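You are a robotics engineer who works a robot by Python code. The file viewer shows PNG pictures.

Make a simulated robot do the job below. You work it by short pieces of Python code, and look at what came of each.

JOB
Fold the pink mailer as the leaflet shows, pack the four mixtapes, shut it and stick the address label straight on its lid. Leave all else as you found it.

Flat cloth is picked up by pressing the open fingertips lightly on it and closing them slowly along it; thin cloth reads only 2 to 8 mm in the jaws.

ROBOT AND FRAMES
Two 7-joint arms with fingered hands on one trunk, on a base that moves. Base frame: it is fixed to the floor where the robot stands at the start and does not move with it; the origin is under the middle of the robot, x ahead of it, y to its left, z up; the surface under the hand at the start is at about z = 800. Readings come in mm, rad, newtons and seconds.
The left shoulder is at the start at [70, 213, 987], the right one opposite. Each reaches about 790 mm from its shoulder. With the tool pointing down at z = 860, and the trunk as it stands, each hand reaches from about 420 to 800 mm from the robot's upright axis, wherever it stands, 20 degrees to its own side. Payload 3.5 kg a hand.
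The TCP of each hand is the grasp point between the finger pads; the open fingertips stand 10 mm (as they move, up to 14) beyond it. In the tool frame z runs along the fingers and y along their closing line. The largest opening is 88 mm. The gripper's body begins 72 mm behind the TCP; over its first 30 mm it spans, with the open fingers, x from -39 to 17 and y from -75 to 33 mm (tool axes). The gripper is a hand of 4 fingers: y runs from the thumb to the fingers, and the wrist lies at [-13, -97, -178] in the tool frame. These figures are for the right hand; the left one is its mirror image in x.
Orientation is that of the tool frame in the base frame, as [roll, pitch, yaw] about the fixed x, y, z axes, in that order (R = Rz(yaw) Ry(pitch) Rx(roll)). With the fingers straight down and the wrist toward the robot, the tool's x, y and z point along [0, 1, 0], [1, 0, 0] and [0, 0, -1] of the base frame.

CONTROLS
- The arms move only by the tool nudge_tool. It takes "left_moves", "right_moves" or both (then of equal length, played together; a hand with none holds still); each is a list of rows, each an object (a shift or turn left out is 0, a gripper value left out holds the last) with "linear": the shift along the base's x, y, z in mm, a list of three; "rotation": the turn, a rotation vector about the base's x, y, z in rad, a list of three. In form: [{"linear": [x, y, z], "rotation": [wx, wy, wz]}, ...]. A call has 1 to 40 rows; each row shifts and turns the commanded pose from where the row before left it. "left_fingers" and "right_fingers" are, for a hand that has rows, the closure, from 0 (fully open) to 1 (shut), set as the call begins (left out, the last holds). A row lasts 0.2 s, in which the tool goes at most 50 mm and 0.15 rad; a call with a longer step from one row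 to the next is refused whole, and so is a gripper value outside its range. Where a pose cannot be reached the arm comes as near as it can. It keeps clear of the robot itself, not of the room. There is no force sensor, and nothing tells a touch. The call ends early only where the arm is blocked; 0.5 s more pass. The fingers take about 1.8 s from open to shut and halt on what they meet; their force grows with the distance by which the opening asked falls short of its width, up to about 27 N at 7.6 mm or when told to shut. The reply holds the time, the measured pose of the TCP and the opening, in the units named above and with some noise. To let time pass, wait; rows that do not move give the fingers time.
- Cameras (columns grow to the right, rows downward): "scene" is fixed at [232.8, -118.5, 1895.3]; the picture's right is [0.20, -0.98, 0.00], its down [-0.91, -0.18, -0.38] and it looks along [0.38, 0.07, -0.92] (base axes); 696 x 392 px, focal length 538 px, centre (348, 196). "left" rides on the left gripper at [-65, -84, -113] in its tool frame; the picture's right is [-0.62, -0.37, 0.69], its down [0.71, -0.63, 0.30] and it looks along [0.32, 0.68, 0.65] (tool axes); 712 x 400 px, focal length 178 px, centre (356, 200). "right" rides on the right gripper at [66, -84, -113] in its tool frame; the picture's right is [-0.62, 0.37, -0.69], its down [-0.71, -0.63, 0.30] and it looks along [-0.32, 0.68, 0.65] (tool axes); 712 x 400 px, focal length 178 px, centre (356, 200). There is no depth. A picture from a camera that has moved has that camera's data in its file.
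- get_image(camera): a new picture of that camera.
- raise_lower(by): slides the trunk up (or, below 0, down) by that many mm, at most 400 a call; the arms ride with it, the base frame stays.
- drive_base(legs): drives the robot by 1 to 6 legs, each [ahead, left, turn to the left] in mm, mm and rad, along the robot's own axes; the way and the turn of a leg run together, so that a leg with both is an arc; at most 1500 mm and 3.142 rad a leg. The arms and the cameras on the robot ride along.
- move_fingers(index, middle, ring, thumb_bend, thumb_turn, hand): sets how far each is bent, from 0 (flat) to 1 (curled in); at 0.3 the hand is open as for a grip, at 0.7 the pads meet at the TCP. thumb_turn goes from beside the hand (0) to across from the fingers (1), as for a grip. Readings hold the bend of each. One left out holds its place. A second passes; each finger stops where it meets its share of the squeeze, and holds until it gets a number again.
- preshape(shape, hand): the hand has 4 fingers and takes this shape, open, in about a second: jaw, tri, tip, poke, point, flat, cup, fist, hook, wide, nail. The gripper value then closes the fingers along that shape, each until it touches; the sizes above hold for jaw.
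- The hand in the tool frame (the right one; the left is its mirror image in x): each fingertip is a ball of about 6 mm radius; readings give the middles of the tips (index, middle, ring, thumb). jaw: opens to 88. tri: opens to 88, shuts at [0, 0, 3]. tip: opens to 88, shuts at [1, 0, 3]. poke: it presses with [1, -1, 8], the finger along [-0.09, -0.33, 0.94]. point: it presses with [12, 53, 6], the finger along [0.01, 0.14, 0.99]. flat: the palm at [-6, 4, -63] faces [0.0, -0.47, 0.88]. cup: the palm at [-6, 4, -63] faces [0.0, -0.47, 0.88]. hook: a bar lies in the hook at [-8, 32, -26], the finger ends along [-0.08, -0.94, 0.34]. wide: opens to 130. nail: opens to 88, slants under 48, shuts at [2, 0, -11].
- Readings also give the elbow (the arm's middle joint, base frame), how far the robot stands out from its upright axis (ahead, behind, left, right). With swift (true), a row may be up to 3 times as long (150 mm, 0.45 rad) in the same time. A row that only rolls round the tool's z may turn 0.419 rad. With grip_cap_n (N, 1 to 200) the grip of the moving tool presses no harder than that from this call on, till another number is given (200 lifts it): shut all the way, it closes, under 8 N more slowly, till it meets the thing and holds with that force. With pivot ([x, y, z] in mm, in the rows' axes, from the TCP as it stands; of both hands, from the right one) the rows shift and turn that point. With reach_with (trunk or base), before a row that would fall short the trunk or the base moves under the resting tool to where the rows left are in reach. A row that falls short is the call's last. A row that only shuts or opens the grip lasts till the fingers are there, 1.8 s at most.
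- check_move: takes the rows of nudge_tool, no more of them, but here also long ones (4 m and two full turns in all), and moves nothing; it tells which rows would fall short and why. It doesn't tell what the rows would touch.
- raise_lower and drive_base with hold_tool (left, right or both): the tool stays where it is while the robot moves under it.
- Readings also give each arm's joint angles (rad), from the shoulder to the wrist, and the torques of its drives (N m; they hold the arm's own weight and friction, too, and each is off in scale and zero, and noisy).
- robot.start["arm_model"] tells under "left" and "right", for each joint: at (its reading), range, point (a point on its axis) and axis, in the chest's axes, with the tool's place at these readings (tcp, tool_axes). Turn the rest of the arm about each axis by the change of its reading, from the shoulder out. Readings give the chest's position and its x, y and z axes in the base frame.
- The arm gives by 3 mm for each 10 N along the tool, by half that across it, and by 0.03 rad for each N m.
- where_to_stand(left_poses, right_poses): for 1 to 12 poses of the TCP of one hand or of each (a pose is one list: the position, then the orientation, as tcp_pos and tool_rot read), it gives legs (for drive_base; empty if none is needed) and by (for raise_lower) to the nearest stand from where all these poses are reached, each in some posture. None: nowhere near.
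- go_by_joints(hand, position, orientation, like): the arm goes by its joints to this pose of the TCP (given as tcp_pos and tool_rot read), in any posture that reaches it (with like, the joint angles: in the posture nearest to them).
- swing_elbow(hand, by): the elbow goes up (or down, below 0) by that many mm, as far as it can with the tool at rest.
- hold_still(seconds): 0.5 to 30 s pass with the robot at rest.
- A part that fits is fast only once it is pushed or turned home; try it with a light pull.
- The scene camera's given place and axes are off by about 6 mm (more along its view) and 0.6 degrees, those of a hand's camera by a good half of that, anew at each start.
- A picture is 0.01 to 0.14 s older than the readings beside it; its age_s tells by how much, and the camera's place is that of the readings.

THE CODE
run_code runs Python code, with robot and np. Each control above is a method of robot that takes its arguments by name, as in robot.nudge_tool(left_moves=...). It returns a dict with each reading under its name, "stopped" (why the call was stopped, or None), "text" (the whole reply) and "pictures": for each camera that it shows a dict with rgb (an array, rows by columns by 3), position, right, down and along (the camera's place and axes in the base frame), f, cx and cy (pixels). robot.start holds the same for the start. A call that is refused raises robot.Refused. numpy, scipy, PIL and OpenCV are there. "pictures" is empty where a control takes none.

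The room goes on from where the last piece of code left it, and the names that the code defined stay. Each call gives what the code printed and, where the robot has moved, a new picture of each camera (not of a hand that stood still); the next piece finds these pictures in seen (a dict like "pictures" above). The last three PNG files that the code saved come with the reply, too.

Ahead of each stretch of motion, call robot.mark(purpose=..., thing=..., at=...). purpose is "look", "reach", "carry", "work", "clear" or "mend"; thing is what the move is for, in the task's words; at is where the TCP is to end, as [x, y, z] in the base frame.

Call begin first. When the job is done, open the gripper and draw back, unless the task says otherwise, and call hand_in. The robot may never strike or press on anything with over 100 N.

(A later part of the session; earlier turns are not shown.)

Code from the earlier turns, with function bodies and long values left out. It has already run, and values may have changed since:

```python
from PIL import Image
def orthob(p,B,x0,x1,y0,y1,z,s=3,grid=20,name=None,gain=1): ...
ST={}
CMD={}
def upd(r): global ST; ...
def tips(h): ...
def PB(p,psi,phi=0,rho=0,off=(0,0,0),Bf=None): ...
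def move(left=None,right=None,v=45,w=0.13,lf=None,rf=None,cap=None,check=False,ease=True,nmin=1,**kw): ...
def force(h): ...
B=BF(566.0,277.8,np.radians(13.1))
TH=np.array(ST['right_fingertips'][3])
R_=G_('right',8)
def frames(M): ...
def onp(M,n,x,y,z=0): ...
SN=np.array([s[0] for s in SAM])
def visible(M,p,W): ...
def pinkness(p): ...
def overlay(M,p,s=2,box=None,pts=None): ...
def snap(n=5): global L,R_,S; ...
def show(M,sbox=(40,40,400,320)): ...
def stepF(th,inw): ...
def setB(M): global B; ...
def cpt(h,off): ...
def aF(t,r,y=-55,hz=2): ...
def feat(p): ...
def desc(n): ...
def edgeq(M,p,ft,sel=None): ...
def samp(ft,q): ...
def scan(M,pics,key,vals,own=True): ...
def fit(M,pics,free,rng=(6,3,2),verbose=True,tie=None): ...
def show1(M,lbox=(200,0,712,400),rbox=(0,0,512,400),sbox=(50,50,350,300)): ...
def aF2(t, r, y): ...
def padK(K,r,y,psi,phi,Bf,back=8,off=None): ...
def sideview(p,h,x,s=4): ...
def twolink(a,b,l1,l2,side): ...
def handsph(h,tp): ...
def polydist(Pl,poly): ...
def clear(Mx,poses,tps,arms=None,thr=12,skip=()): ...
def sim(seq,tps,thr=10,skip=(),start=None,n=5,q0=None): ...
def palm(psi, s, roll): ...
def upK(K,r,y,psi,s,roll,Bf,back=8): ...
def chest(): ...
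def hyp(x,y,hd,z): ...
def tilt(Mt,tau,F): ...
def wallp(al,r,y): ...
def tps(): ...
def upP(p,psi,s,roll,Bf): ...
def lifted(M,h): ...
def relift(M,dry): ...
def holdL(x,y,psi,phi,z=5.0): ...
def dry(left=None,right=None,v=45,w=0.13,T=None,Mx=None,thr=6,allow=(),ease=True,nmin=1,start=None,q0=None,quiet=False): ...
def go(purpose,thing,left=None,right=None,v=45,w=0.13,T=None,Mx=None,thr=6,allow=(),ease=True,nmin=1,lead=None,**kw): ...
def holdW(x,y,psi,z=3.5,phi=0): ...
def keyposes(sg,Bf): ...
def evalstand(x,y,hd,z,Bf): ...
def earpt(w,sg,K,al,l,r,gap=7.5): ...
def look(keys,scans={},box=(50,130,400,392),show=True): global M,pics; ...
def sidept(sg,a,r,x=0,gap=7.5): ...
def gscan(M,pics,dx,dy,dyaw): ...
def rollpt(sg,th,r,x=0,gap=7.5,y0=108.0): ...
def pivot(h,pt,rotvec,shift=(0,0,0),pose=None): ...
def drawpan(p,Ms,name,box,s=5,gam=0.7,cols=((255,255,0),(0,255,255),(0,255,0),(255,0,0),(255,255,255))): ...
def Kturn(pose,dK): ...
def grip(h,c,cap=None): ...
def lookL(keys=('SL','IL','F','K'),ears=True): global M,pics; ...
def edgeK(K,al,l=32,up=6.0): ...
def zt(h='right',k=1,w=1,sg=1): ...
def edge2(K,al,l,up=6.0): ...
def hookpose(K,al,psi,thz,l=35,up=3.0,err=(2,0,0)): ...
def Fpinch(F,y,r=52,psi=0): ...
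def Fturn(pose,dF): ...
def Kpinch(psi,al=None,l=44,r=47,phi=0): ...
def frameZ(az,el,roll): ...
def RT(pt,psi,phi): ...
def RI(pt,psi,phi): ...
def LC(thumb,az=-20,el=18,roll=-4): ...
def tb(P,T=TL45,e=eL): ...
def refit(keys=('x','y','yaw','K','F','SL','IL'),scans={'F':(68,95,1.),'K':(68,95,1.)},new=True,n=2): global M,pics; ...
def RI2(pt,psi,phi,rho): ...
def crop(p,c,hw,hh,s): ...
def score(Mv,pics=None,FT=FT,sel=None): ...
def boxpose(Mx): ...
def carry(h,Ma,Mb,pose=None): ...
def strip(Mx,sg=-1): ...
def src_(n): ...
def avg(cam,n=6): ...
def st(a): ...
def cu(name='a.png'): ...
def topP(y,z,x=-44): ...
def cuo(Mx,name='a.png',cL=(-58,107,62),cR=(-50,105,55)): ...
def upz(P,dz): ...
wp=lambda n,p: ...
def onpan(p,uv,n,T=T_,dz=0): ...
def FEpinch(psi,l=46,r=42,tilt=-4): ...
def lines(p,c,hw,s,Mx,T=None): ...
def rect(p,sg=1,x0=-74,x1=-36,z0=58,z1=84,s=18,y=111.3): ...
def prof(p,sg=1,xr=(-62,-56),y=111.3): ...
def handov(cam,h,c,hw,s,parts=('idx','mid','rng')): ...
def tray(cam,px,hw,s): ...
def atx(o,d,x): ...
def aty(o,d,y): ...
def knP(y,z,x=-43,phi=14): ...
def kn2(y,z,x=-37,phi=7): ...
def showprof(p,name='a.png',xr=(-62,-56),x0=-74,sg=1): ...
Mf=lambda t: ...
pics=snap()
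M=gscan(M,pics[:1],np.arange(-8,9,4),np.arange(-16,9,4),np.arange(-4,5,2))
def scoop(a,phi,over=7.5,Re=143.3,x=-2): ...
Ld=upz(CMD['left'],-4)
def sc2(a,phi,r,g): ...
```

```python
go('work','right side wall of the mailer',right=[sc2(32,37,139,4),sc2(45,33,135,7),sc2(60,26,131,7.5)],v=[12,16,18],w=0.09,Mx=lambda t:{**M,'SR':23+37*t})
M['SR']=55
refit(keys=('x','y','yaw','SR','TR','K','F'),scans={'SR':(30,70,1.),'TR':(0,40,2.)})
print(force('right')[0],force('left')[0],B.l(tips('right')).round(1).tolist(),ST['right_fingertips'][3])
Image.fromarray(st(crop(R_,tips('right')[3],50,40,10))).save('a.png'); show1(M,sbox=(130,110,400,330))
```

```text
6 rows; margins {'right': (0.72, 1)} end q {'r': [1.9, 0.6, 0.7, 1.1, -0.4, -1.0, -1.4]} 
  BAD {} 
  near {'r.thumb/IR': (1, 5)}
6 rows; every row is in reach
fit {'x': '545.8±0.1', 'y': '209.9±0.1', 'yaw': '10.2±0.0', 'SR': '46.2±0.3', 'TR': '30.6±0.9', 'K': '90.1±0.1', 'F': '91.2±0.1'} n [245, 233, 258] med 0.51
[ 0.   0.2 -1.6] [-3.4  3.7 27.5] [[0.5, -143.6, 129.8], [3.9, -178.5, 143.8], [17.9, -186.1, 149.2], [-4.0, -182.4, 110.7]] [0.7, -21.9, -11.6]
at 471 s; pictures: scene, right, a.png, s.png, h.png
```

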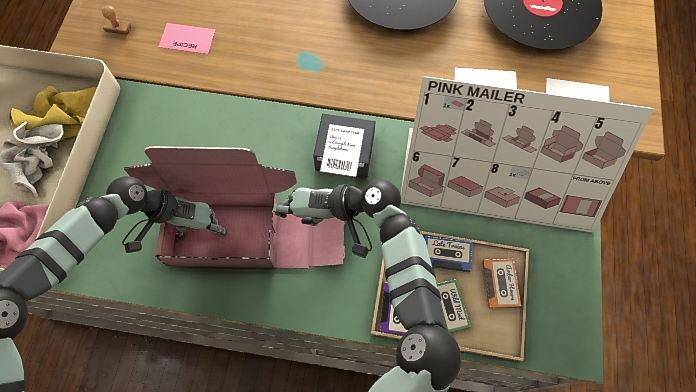

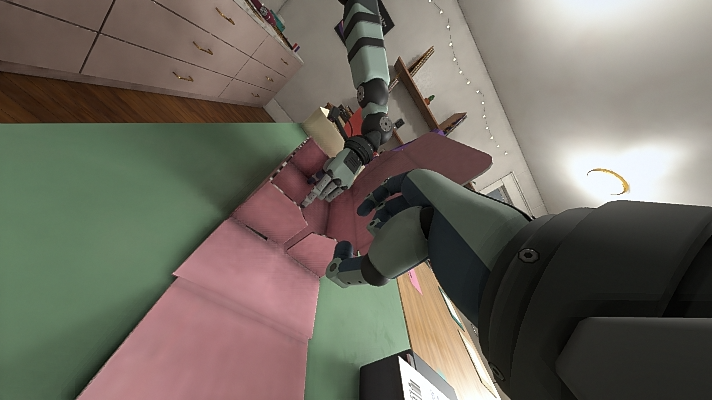

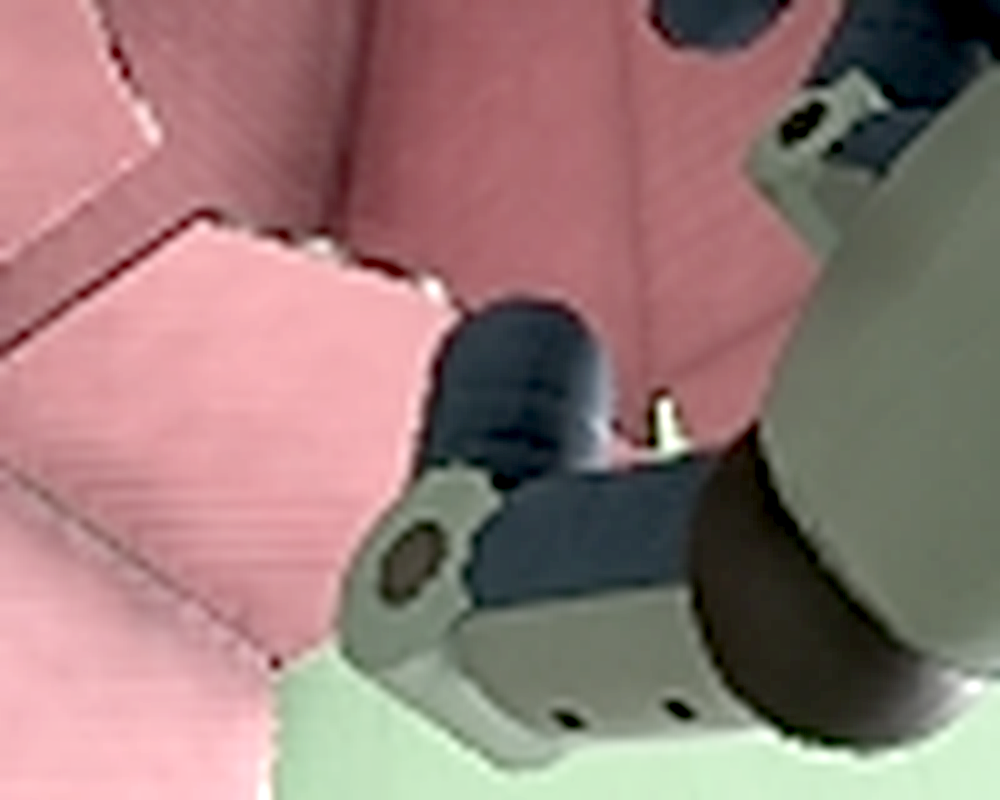

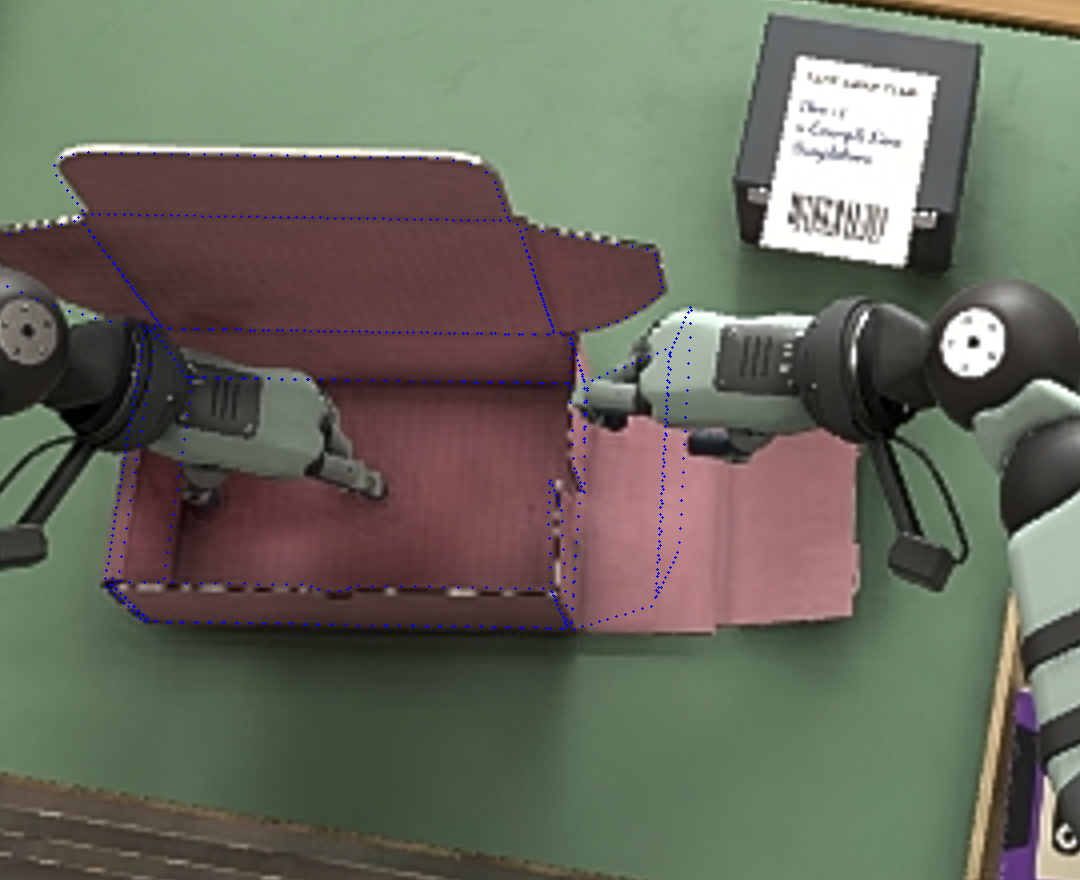

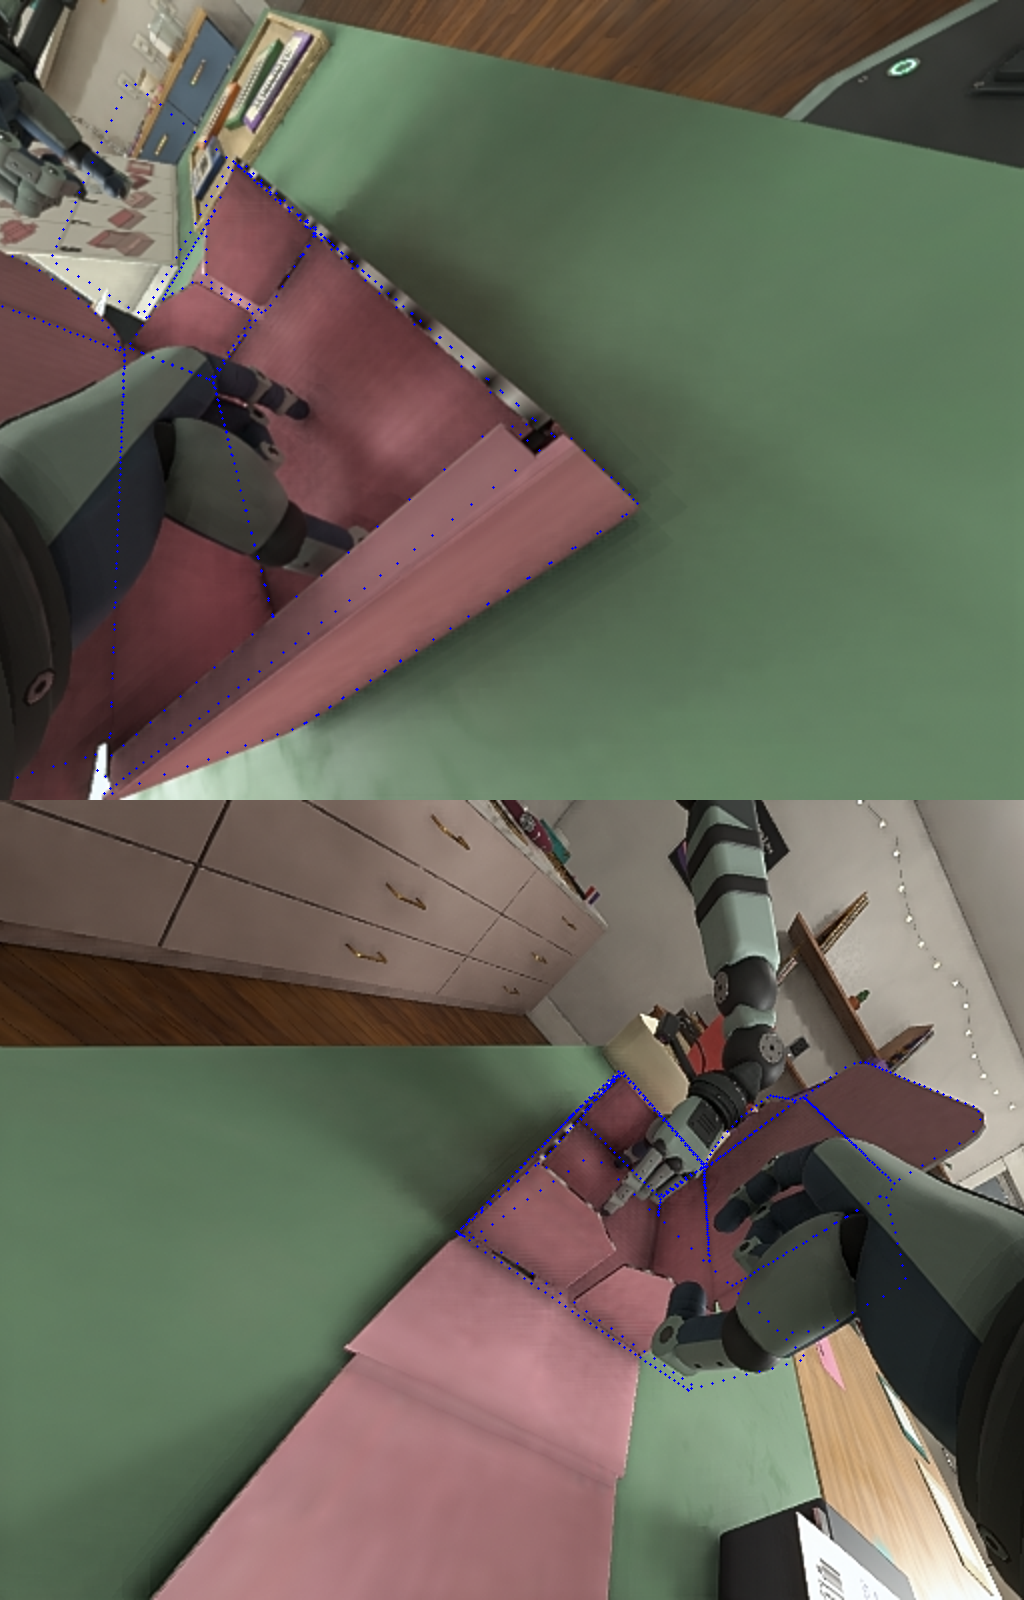

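```python
M.update(SR=4,TR=2,IR=2)
M=scan(M,pics,'SR',np.arange(-1,20,.5)); M=fit(M,pics,['x','y','yaw','SR','TR'],rng=(8,5,3,2)); setB(M)
print(B.l(onp(M,'IR',0,-254.3)),B.l(onp(M,'SR',0,-180.5)))
show1(M,sbox=(130,110,400,330),rbox=(0,0,512,400))
```

```text
fit {'x': '545.9±0.1', 'y': '210.0±0.1', 'yaw': '10.4±0.0', 'SR': '3.4±0.6', 'TR': '2.5±1.5'} n [254, 236, 303] med 0.54
[ 2.48010724e-14 -2.53510522e+02  1.60026470e+01] [ 7.11315297e-15 -1.80379219e+02  6.11619519e+00]
at 471 s; pictures: s.png, h.png
```

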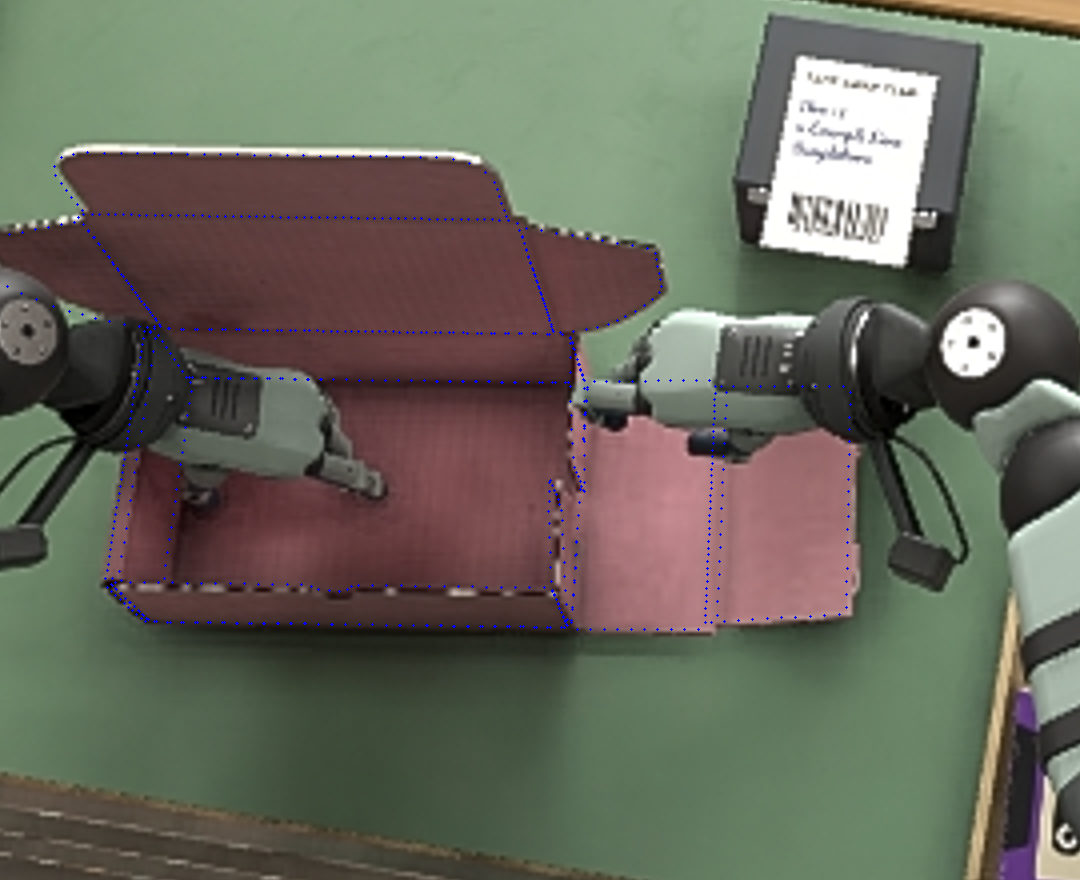

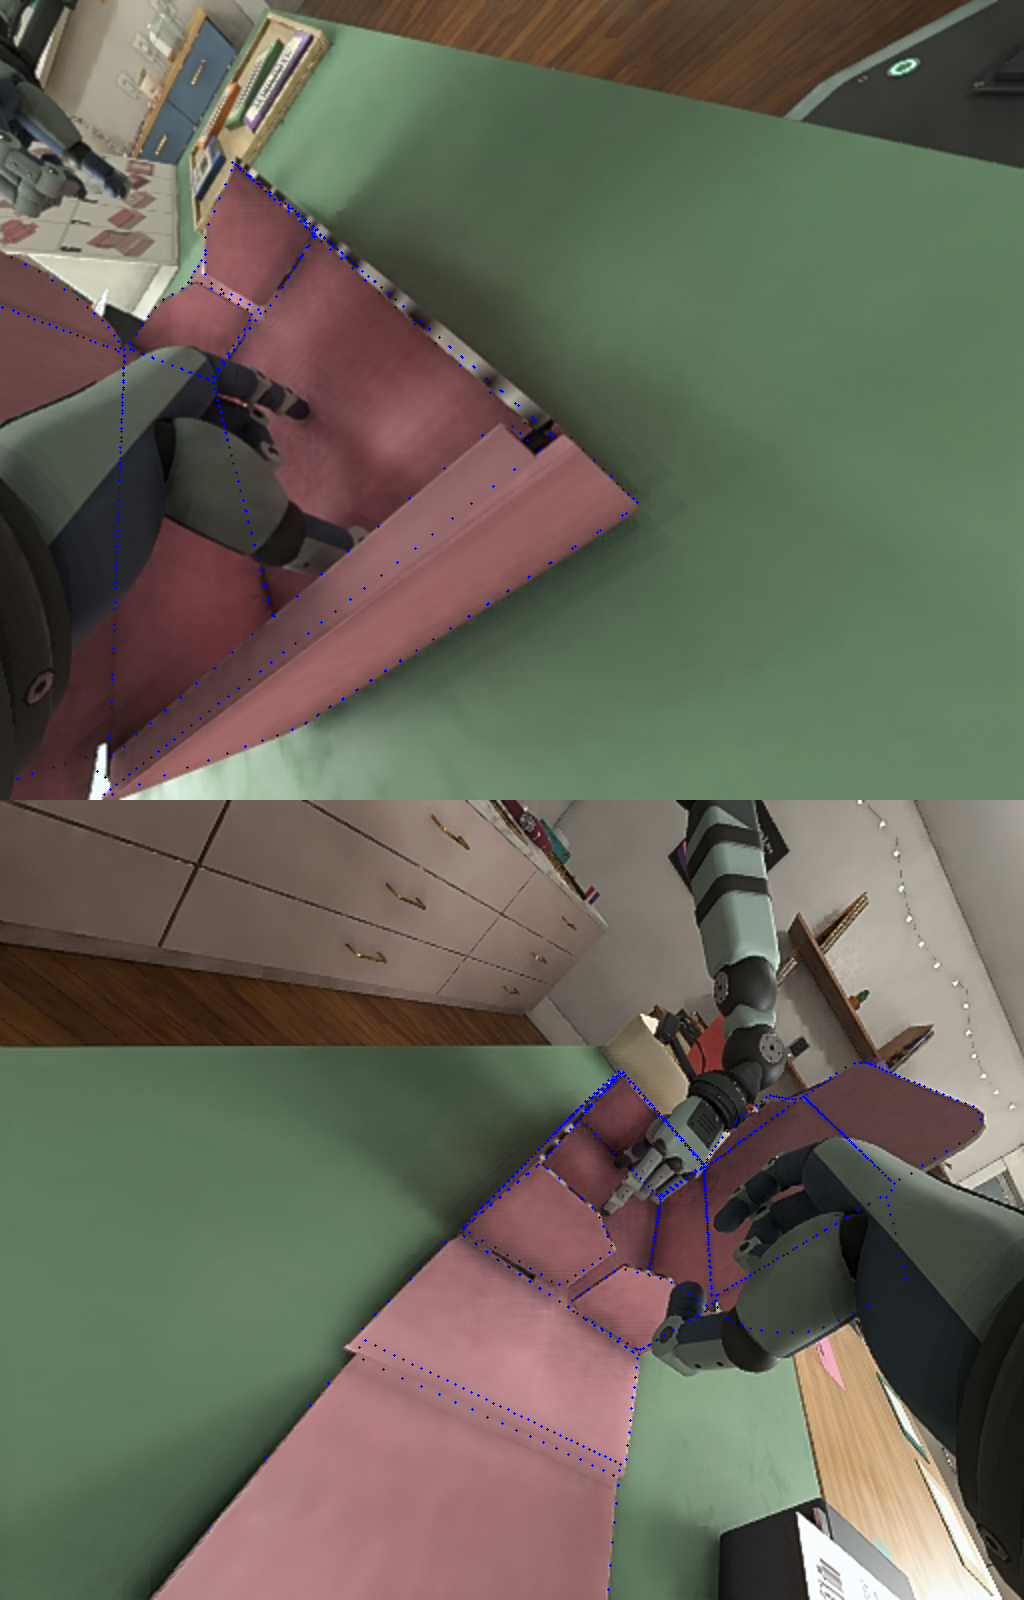

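```python
R1_=[PB((-2,-235,95),85,22,off=TH),PB((-2,-276,40),86,16,off=TH),PB((-2,-274,8),86,14,off=TH)]
go('mend','right side wall of the mailer (slipped off the thumb)',right=R1_,v=[40,35,14])
refit(keys=('x','y','yaw','SR','TR'),scans={})
print(B.l(onp(M,'IR',0,-254.3)).round(1),force('right')[0],B.l(tips('right')).round(1).tolist())
Image.fromarray(overlay(M,R_,5,(240,140,420,320))).save('a.png')
```

```text
7 rows; margins {'right': (0.74, 4)} end q {'r': [1.7, 0.6, 0.6, 0.8, -0.4, -1.2, -1.5]} 
  BAD {} 
  near {'r.idx/IR': (0, 7)}
7 rows; every row is in reach
fit {'x': '545.2±0.1', 'y': '210.5±0.1', 'yaw': '10.4±0.0', 'SR': '-1.0±0.7', 'TR': '6.5±1.3'} n [264, 229, 371] med 0.52
[   0.  -253.7   10.3] [-0.5 -1.6  2.6] [[1.1, -234.8, 18.1], [5.9, -265.9, 38.8], [20.2, -271.8, 45.5], [-2.5, -277.0, 7.6]]
at 475 s; pictures: scene, right, a.png
```

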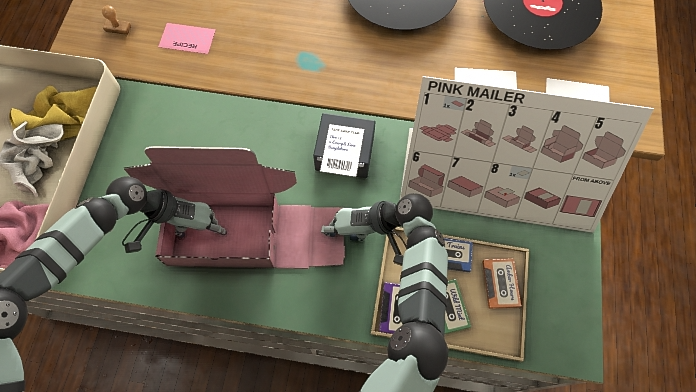

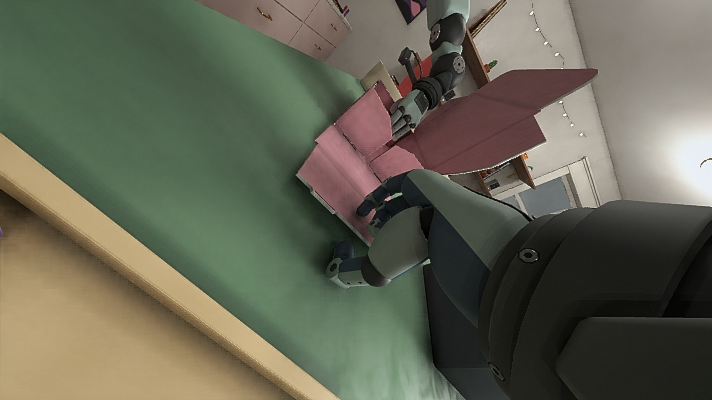

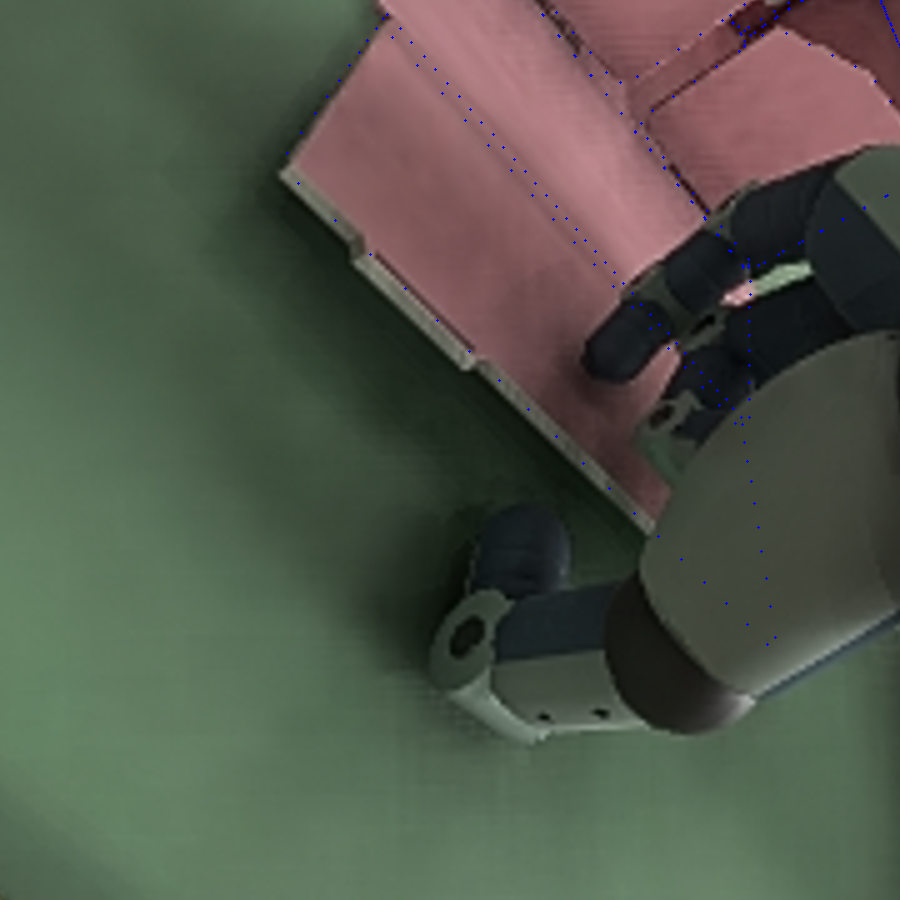

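```python
R1_=[PB((-2,-266,6),86,14,off=TH),PB((-2,-254,6),86,14,off=TH),PB((-2,-243,7.5),86,15,off=TH)]
go('reach','right side wall of the mailer',right=R1_,v=6)
refit(keys=('x','y','yaw','SR','TR'),scans={})
print(B.l(onp(M,'IR',0,-254.3)).round(1),force('right')[0],B.l(tips('right')).round(1).tolist())
Image.fromarray(overlay(M,R_,6,(270,160,420,310))).save('a.png')
```

```text
7 rows; margins {'right': (0.77, 1)} end q {'r': [1.7, 0.6, 0.6, 0.9, -0.5, -1.1, -1.5]} 
  BAD {} 
  near {'r.thumb/IR': (-8, 7)}
7 rows; every row is in reach
fit {'x': '545.0±0.1', 'y': '210.4±0.1', 'yaw': '10.4±0.0', 'SR': '-1.1±1.0', 'TR': '12.1±1.8'} n [263, 251, 339] med 0.59
[   0.  -252.4   17.1] [-0.5 -2.6  4.6] [[1.8, -203.1, 15.5], [6.4, -234.7, 38.6], [20.7, -240.6, 45.3], [-2.1, -245.6, 7.0]]
at 479 s; pictures: scene, right, a.png
```

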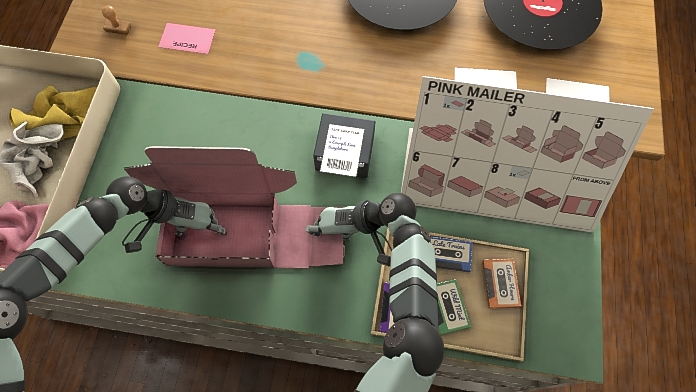

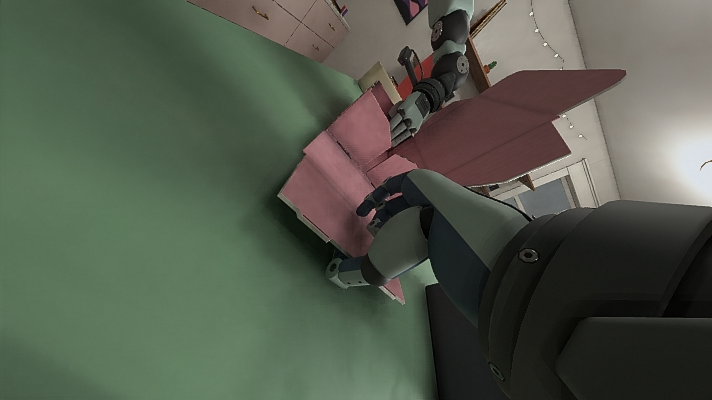

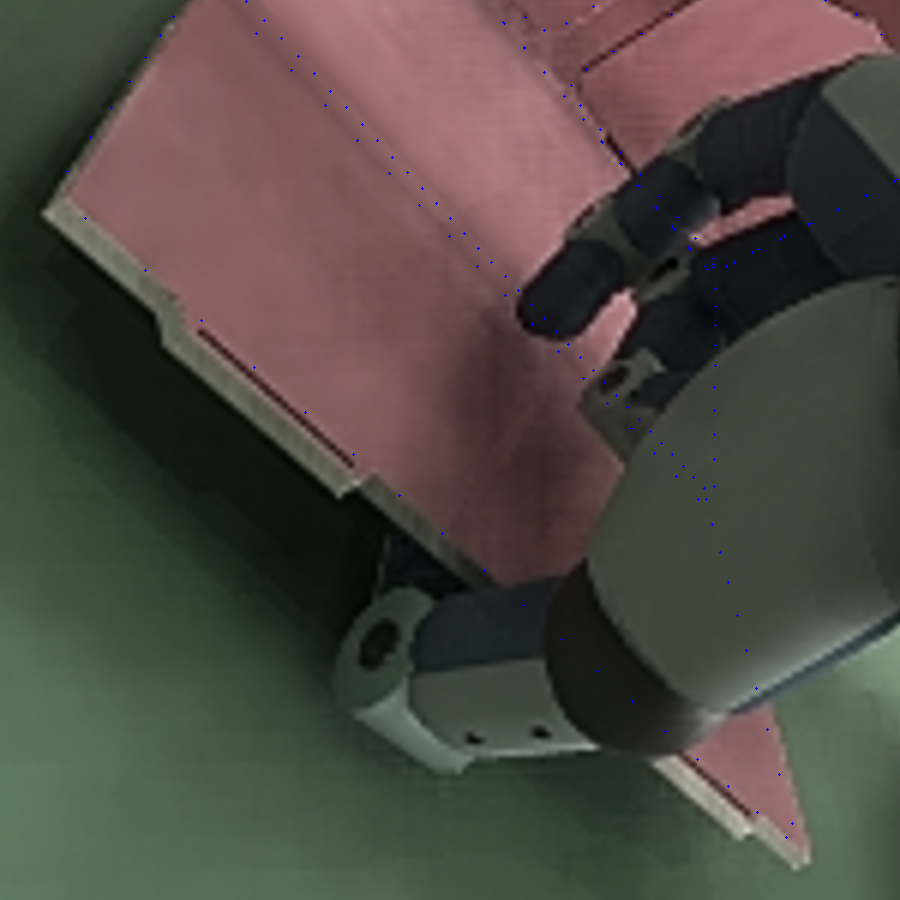

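```python
R2_=[sc2(a,phi,r,7.5) for a,phi,r in ((12,16,133),(26,16,130),(45,15,124),(66,13,119))]
go('work','right side wall of the mailer',right=R2_,v=[12,18,22,22],Mx=lambda t:{**M,'SR':60*t,'TR':8,'IR':8})
M.update(SR=58,TR=8,IR=8)
refit(keys=('x','y','yaw','SR','IR','K','F'),scans={'SR':(30,75,1.),'IR':(0,40,2.)})
print(force('right')[0],force('left')[0],B.l(tips('right')).round(1).tolist())
show1(M,sbox=(130,110,400,330))
```

```text
8 rows; margins {'right': (0.87, 1)} end q {'r': [2.0, 0.5, 0.5, 1.1, -0.4, -1.0, -1.3]} 
  BAD {} 
  near {'r.thumb/IR': (-5, 7), 'r.idx/IR': (-3, 1), 'r.mid/IR': (-1, 2), 'r.rng/IR': (1, 2)}
8 rows; every row is in reach
fit {'x': '545.7±0.1', 'y': '209.9±0.1', 'yaw': '10.3±0.0', 'SR': '52.6±0.1', 'IR': '26.7±0.3', 'K': '90.1±0.1', 'F': '91.0±0.1'} n [247, 267, 343] med 0.57
[-0.9 -1.7  0.4] [-3.5  5.1 26.9] [[1.2, -124.2, 113.8], [4.9, -155.3, 137.7], [18.8, -161.3, 143.7], [-4.6, -166.7, 106.7]]
at 484 s; pictures: scene, right, s.png, h.png
```

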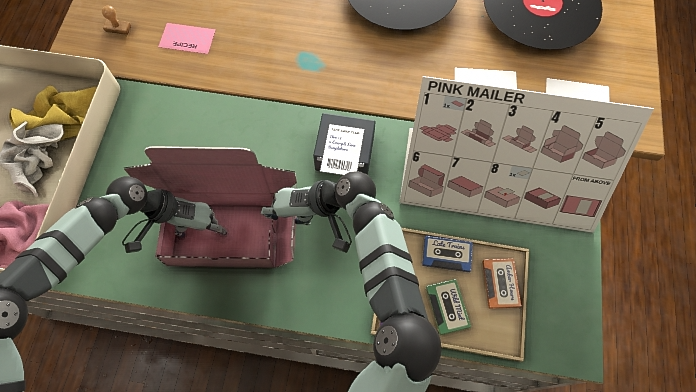

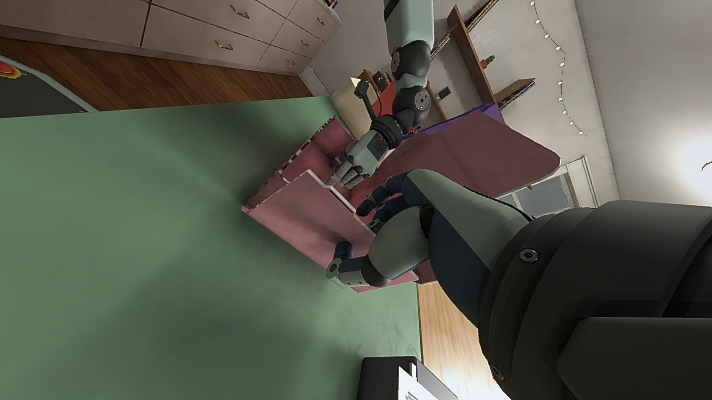

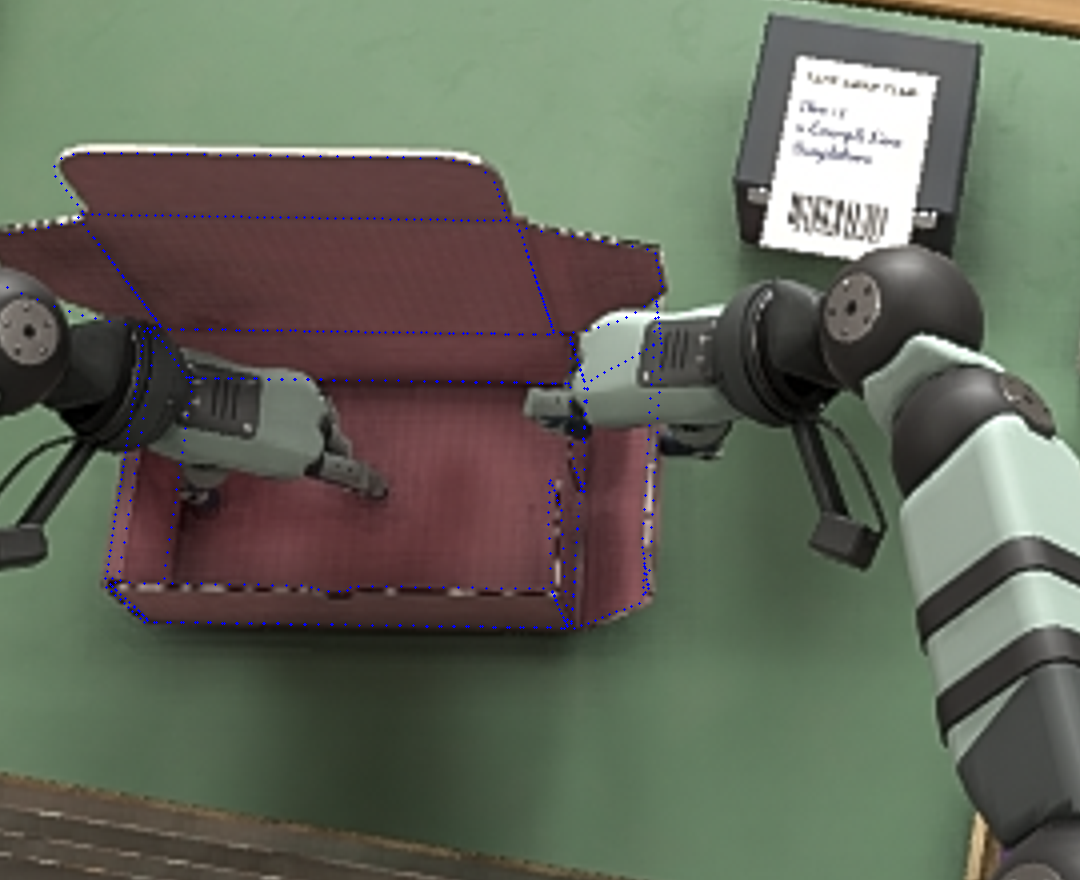

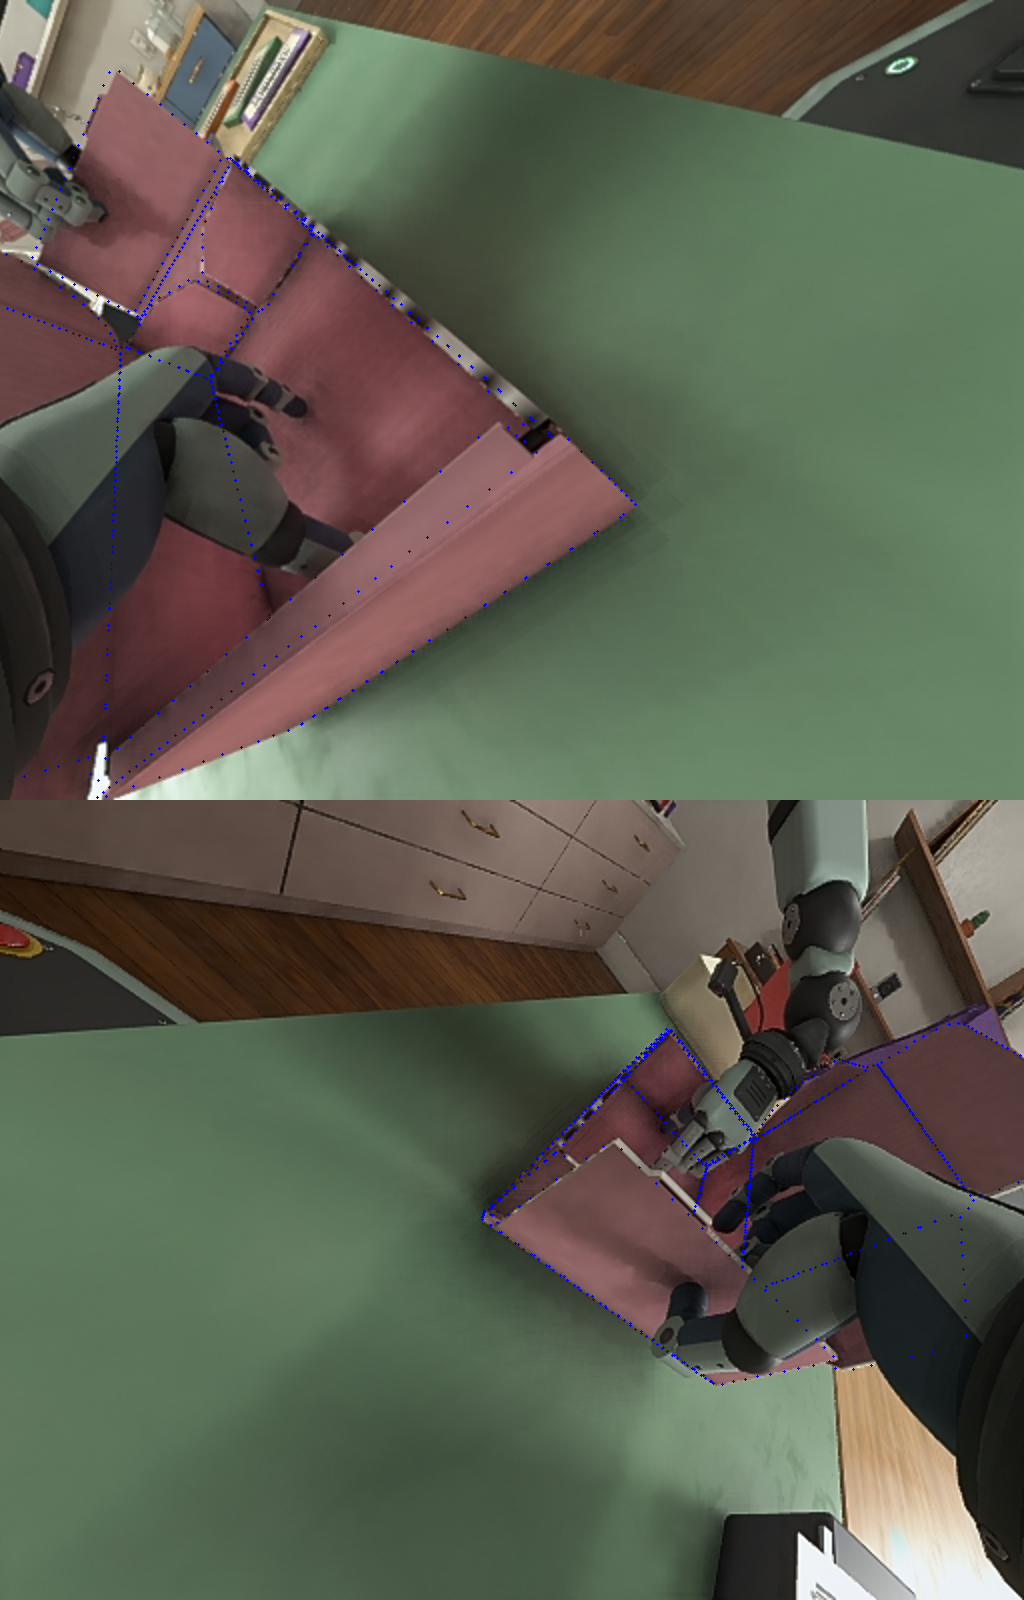

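```python
def inloc(p,Mx=None):
    Rn,tn=frames(Mx or M)['IR']; q=(p-tn)@Rn; return np.array([q[0],-q[1]-186.7,-q[2]-2])
def inpt(SR,th,r,gap,x=-2):
    Rn,tn=frames({**M,'SR':SR,'TR':th/2,'IR':th/2})['IR']; return B.l(tn+Rn@np.array([x,-186.7-r,-2-gap]))
print([inloc(t).round(1).tolist() for t in tips('right')])
seqR=[(62,38,53,8,13),(78,48,55,8,12),(90,62,54,8,12),(91,82,50,8.5,13),(91,98,46,8.5,14)]
R2_=[PB(inpt(s,th,r,g)+[0,1,2.4],86,phi,off=TH) for s,th,r,g,phi in seqR]
print([inpt(*q[:4]).round(0).tolist() for q in seqR])
def Mf(t):
    s=np.interp(t,[0,.15,.42,.62,.82,1],[53,62,78,90,91,91]); th=np.interp(t,[0,.15,.42,.62,.82,1],[35,38,48,62,82,98]); return {**M,'SR':s,'TR':th/2,'IR':th/2}
dry(right=R2_,v=18,Mx=Mf)
```

```text
[[1.2, 49.1, -36.0], [4.9, 74.4, -6.1], [18.8, 80.6, -0.3], [-4.6, 44.0, 6.8]]
[[-2.0, -145.0, 124.0], [-2.0, -99.0, 127.0], [-2.0, -64.0, 112.0], [-2.0, -57.0, 93.0], [-2.0, -57.0, 79.0]]
9 rows; margins {'right': (0.71, 7)} end q {'r': [1.9, 0.3, 0.7, 1.1, -0.2, -0.8, -1.4]} 
  BAD {} 
  near {'l.palm/r.idx': (25, 9)}
at 484 s; pictures: none, as the robot has not moved
```

```python
go('work','right side wall and inner wall of the mailer',right=R2_,v=18,Mx=Mf)
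M.update(SR=88,TR=48,IR=48)
def lookR(keys=('x','y','yaw','SR','IR','F','K'),ds=(-14,7),dth=(-25,30),new=True):
    global M,pics
    if new: pics=snap()
    th=M['TR']+M['IR']; FT=[feat(p) for p in pics]; best=None; sel=np.isin(SN,['SR','IR'])
    for s in np.arange(M['SR']+ds[0],M['SR']+ds[1],2.):
        for t in np.arange(th+dth[0],min(186,th+dth[1]),3.):
            Mv={**M,'SR':s,'TR':t/2,'IR':t/2}; sc=0
            for p,ft in zip(pics,FT):
                vis,u,nn=edgeq(Mv,p,ft,sel); a=samp(ft,u[vis]-2*nn[vis]); b=samp(ft,u[vis]+2*nn[vis]); sc+=(np.minimum(np.linalg.norm(a-b,axis=1),0.8)*(a[:,0]>0.25)).sum()
            if best is None or sc>best[0]: best=(sc,Mv)
    M=fit(best[1],pics,list(keys)); setB(M); print('theta',round(M['TR']+M['IR'],1))
lookR()
print(force('right')[0],force('left')[0],[inloc(t).round(1).tolist() for t in tips('right')])
show1(M,sbox=(130,110,400,330))
```

```text
9 rows; margins {'right': (0.71, 7)} end q {'r': [1.9, 0.3, 0.7, 1.1, -0.2, -0.8, -1.4]} 
  BAD {} 
  near {'l.palm/r.idx': (25, 9)}
9 rows; every row is in reach
fit {'x': '547.7±0.1', 'y': '210.2±0.1', 'yaw': '10.3±0.0', 'SR': '90.3±0.2', 'IR': '47.2±0.2', 'F': '88.9±0.1', 'K': '90.8±0.1'} n [166, 266, 207] med 0.56
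theta 96.2
[0.9 1.5 0.9] [-3.2  4.  27. ] [[-1.0, 90.9, 19.6], [4.0, 57.1, 39.3], [18.1, 51.0, 44.6], [-4.5, 50.2, 7.3]]
at 489 s; pictures: scene, right, s.png, h.png
```

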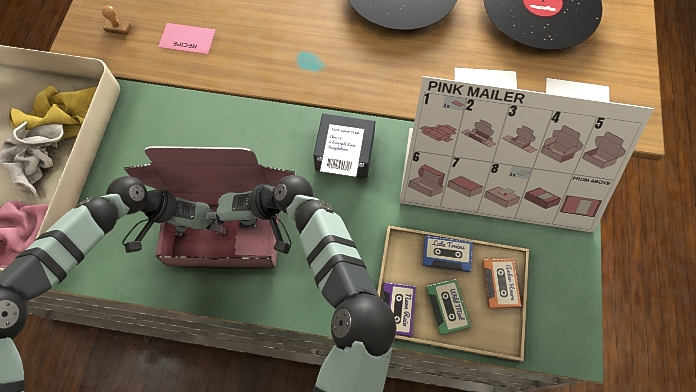

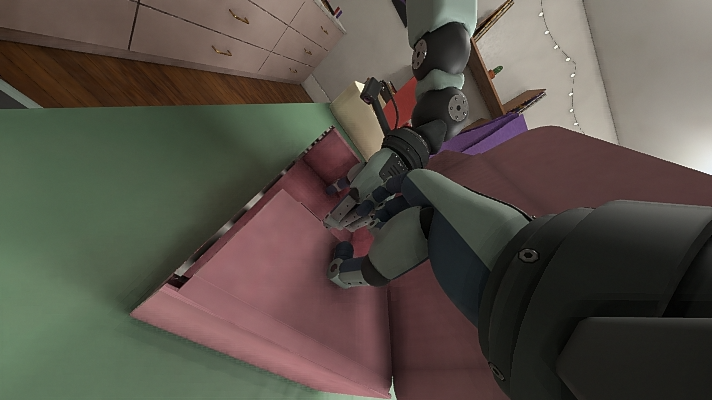

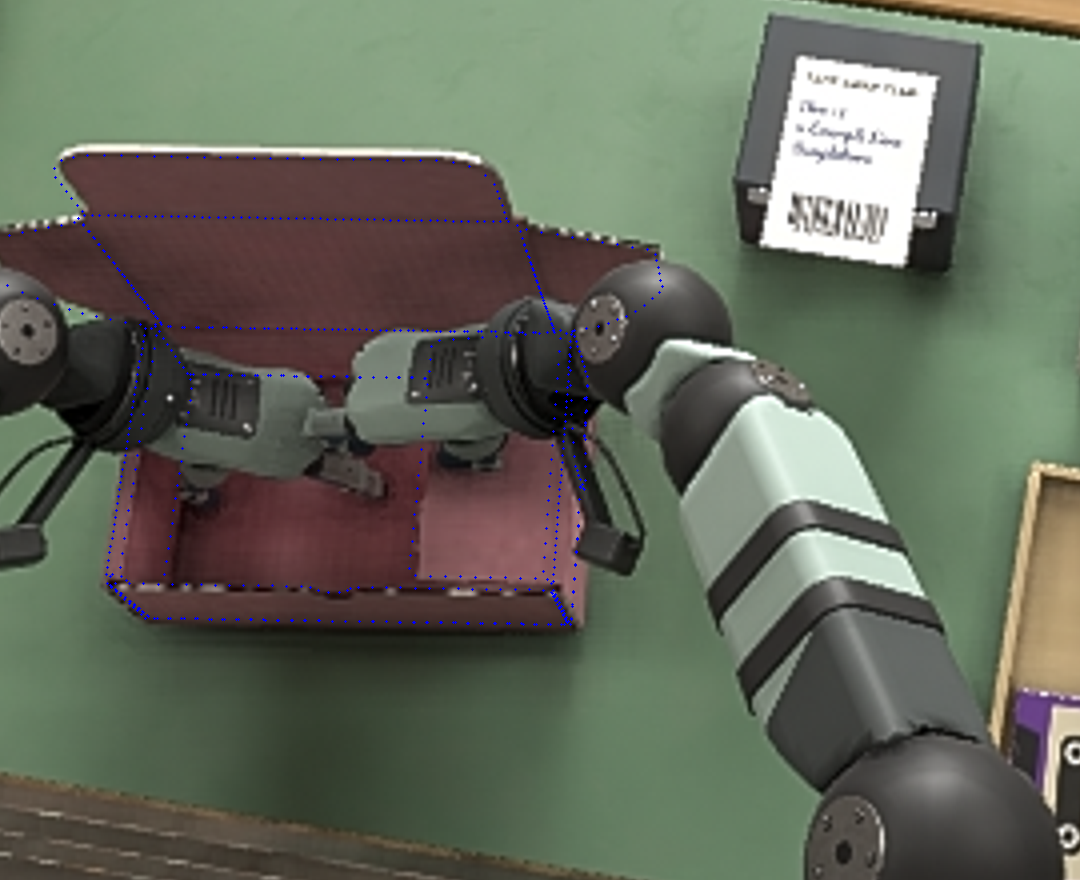

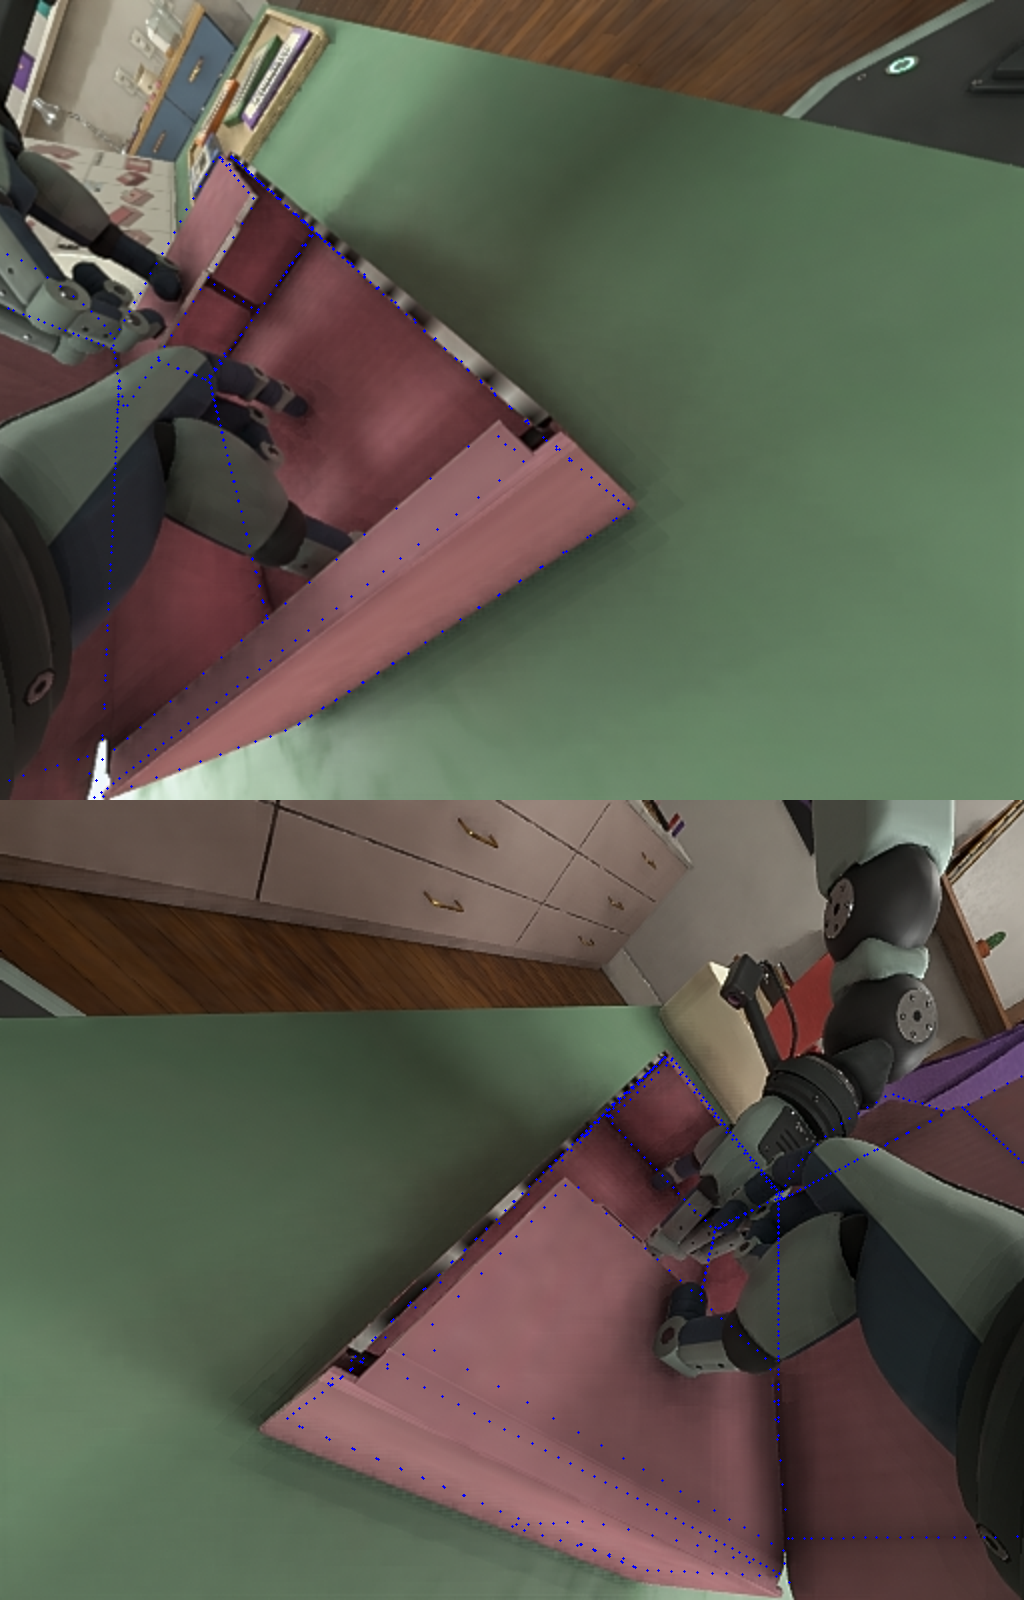

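```python
R3_=[PB(p,86,phi,off=TH) for p,phi in (((0,-60,108),15),((2,-92,146),19),((4,-150,156),24),((5,-222,140),29))]
Mf=lambda t:{**M,'SR':90-35*min(1,t*1.6),'TR':48-23*min(1,t*2.5),'IR':48-23*min(1,t*2.5)}
go('reach','right inner wall of the mailer',right=R3_,v=[22,35,45,45],Mx=Mf)
r=upd(robot.preshape(shape='jaw',hand='right'))
M.update(SR=56,TR=25,IR=25); lookR(ds=(-16,17),dth=(-21,30))
print(B.l(onp(M,'IR',0,-254.3)).round(1),B.l(onp(M,'IR',0,-186.7)).round(1),B.l(tips('right')).round(1).tolist())
show1(M,sbox=(130,110,400,330))
```

```text
7 rows; margins {'right': (0.71, 7)} end q {'r': [1.8, 0.7, 0.9, 0.9, -0.4, -1.3, -1.3]} 
  BAD {} 
  near {'r.thumb/IR': (-8, 2)}
7 rows; every row is in reach
fit {'x': '545.8±0.1', 'y': '210.0±0.1', 'yaw': '10.1±0.0', 'SR': '40.6±0.1', 'IR': '29.8±0.4', 'F': '91.0±0.1', 'K': '90.1±0.1'} n [289, 247, 237] med 0.50
theta 56.3
[  -0.  -157.8  120.5] [   0.  -166.    53.4] [[10.2, -154.2, 159.7], [23.7, -156.2, 156.8], [37.9, -163.4, 155.8], [8.8, -241.6, 111.9]]
at 495 s; pictures: scene, right, s.png, h.png
```

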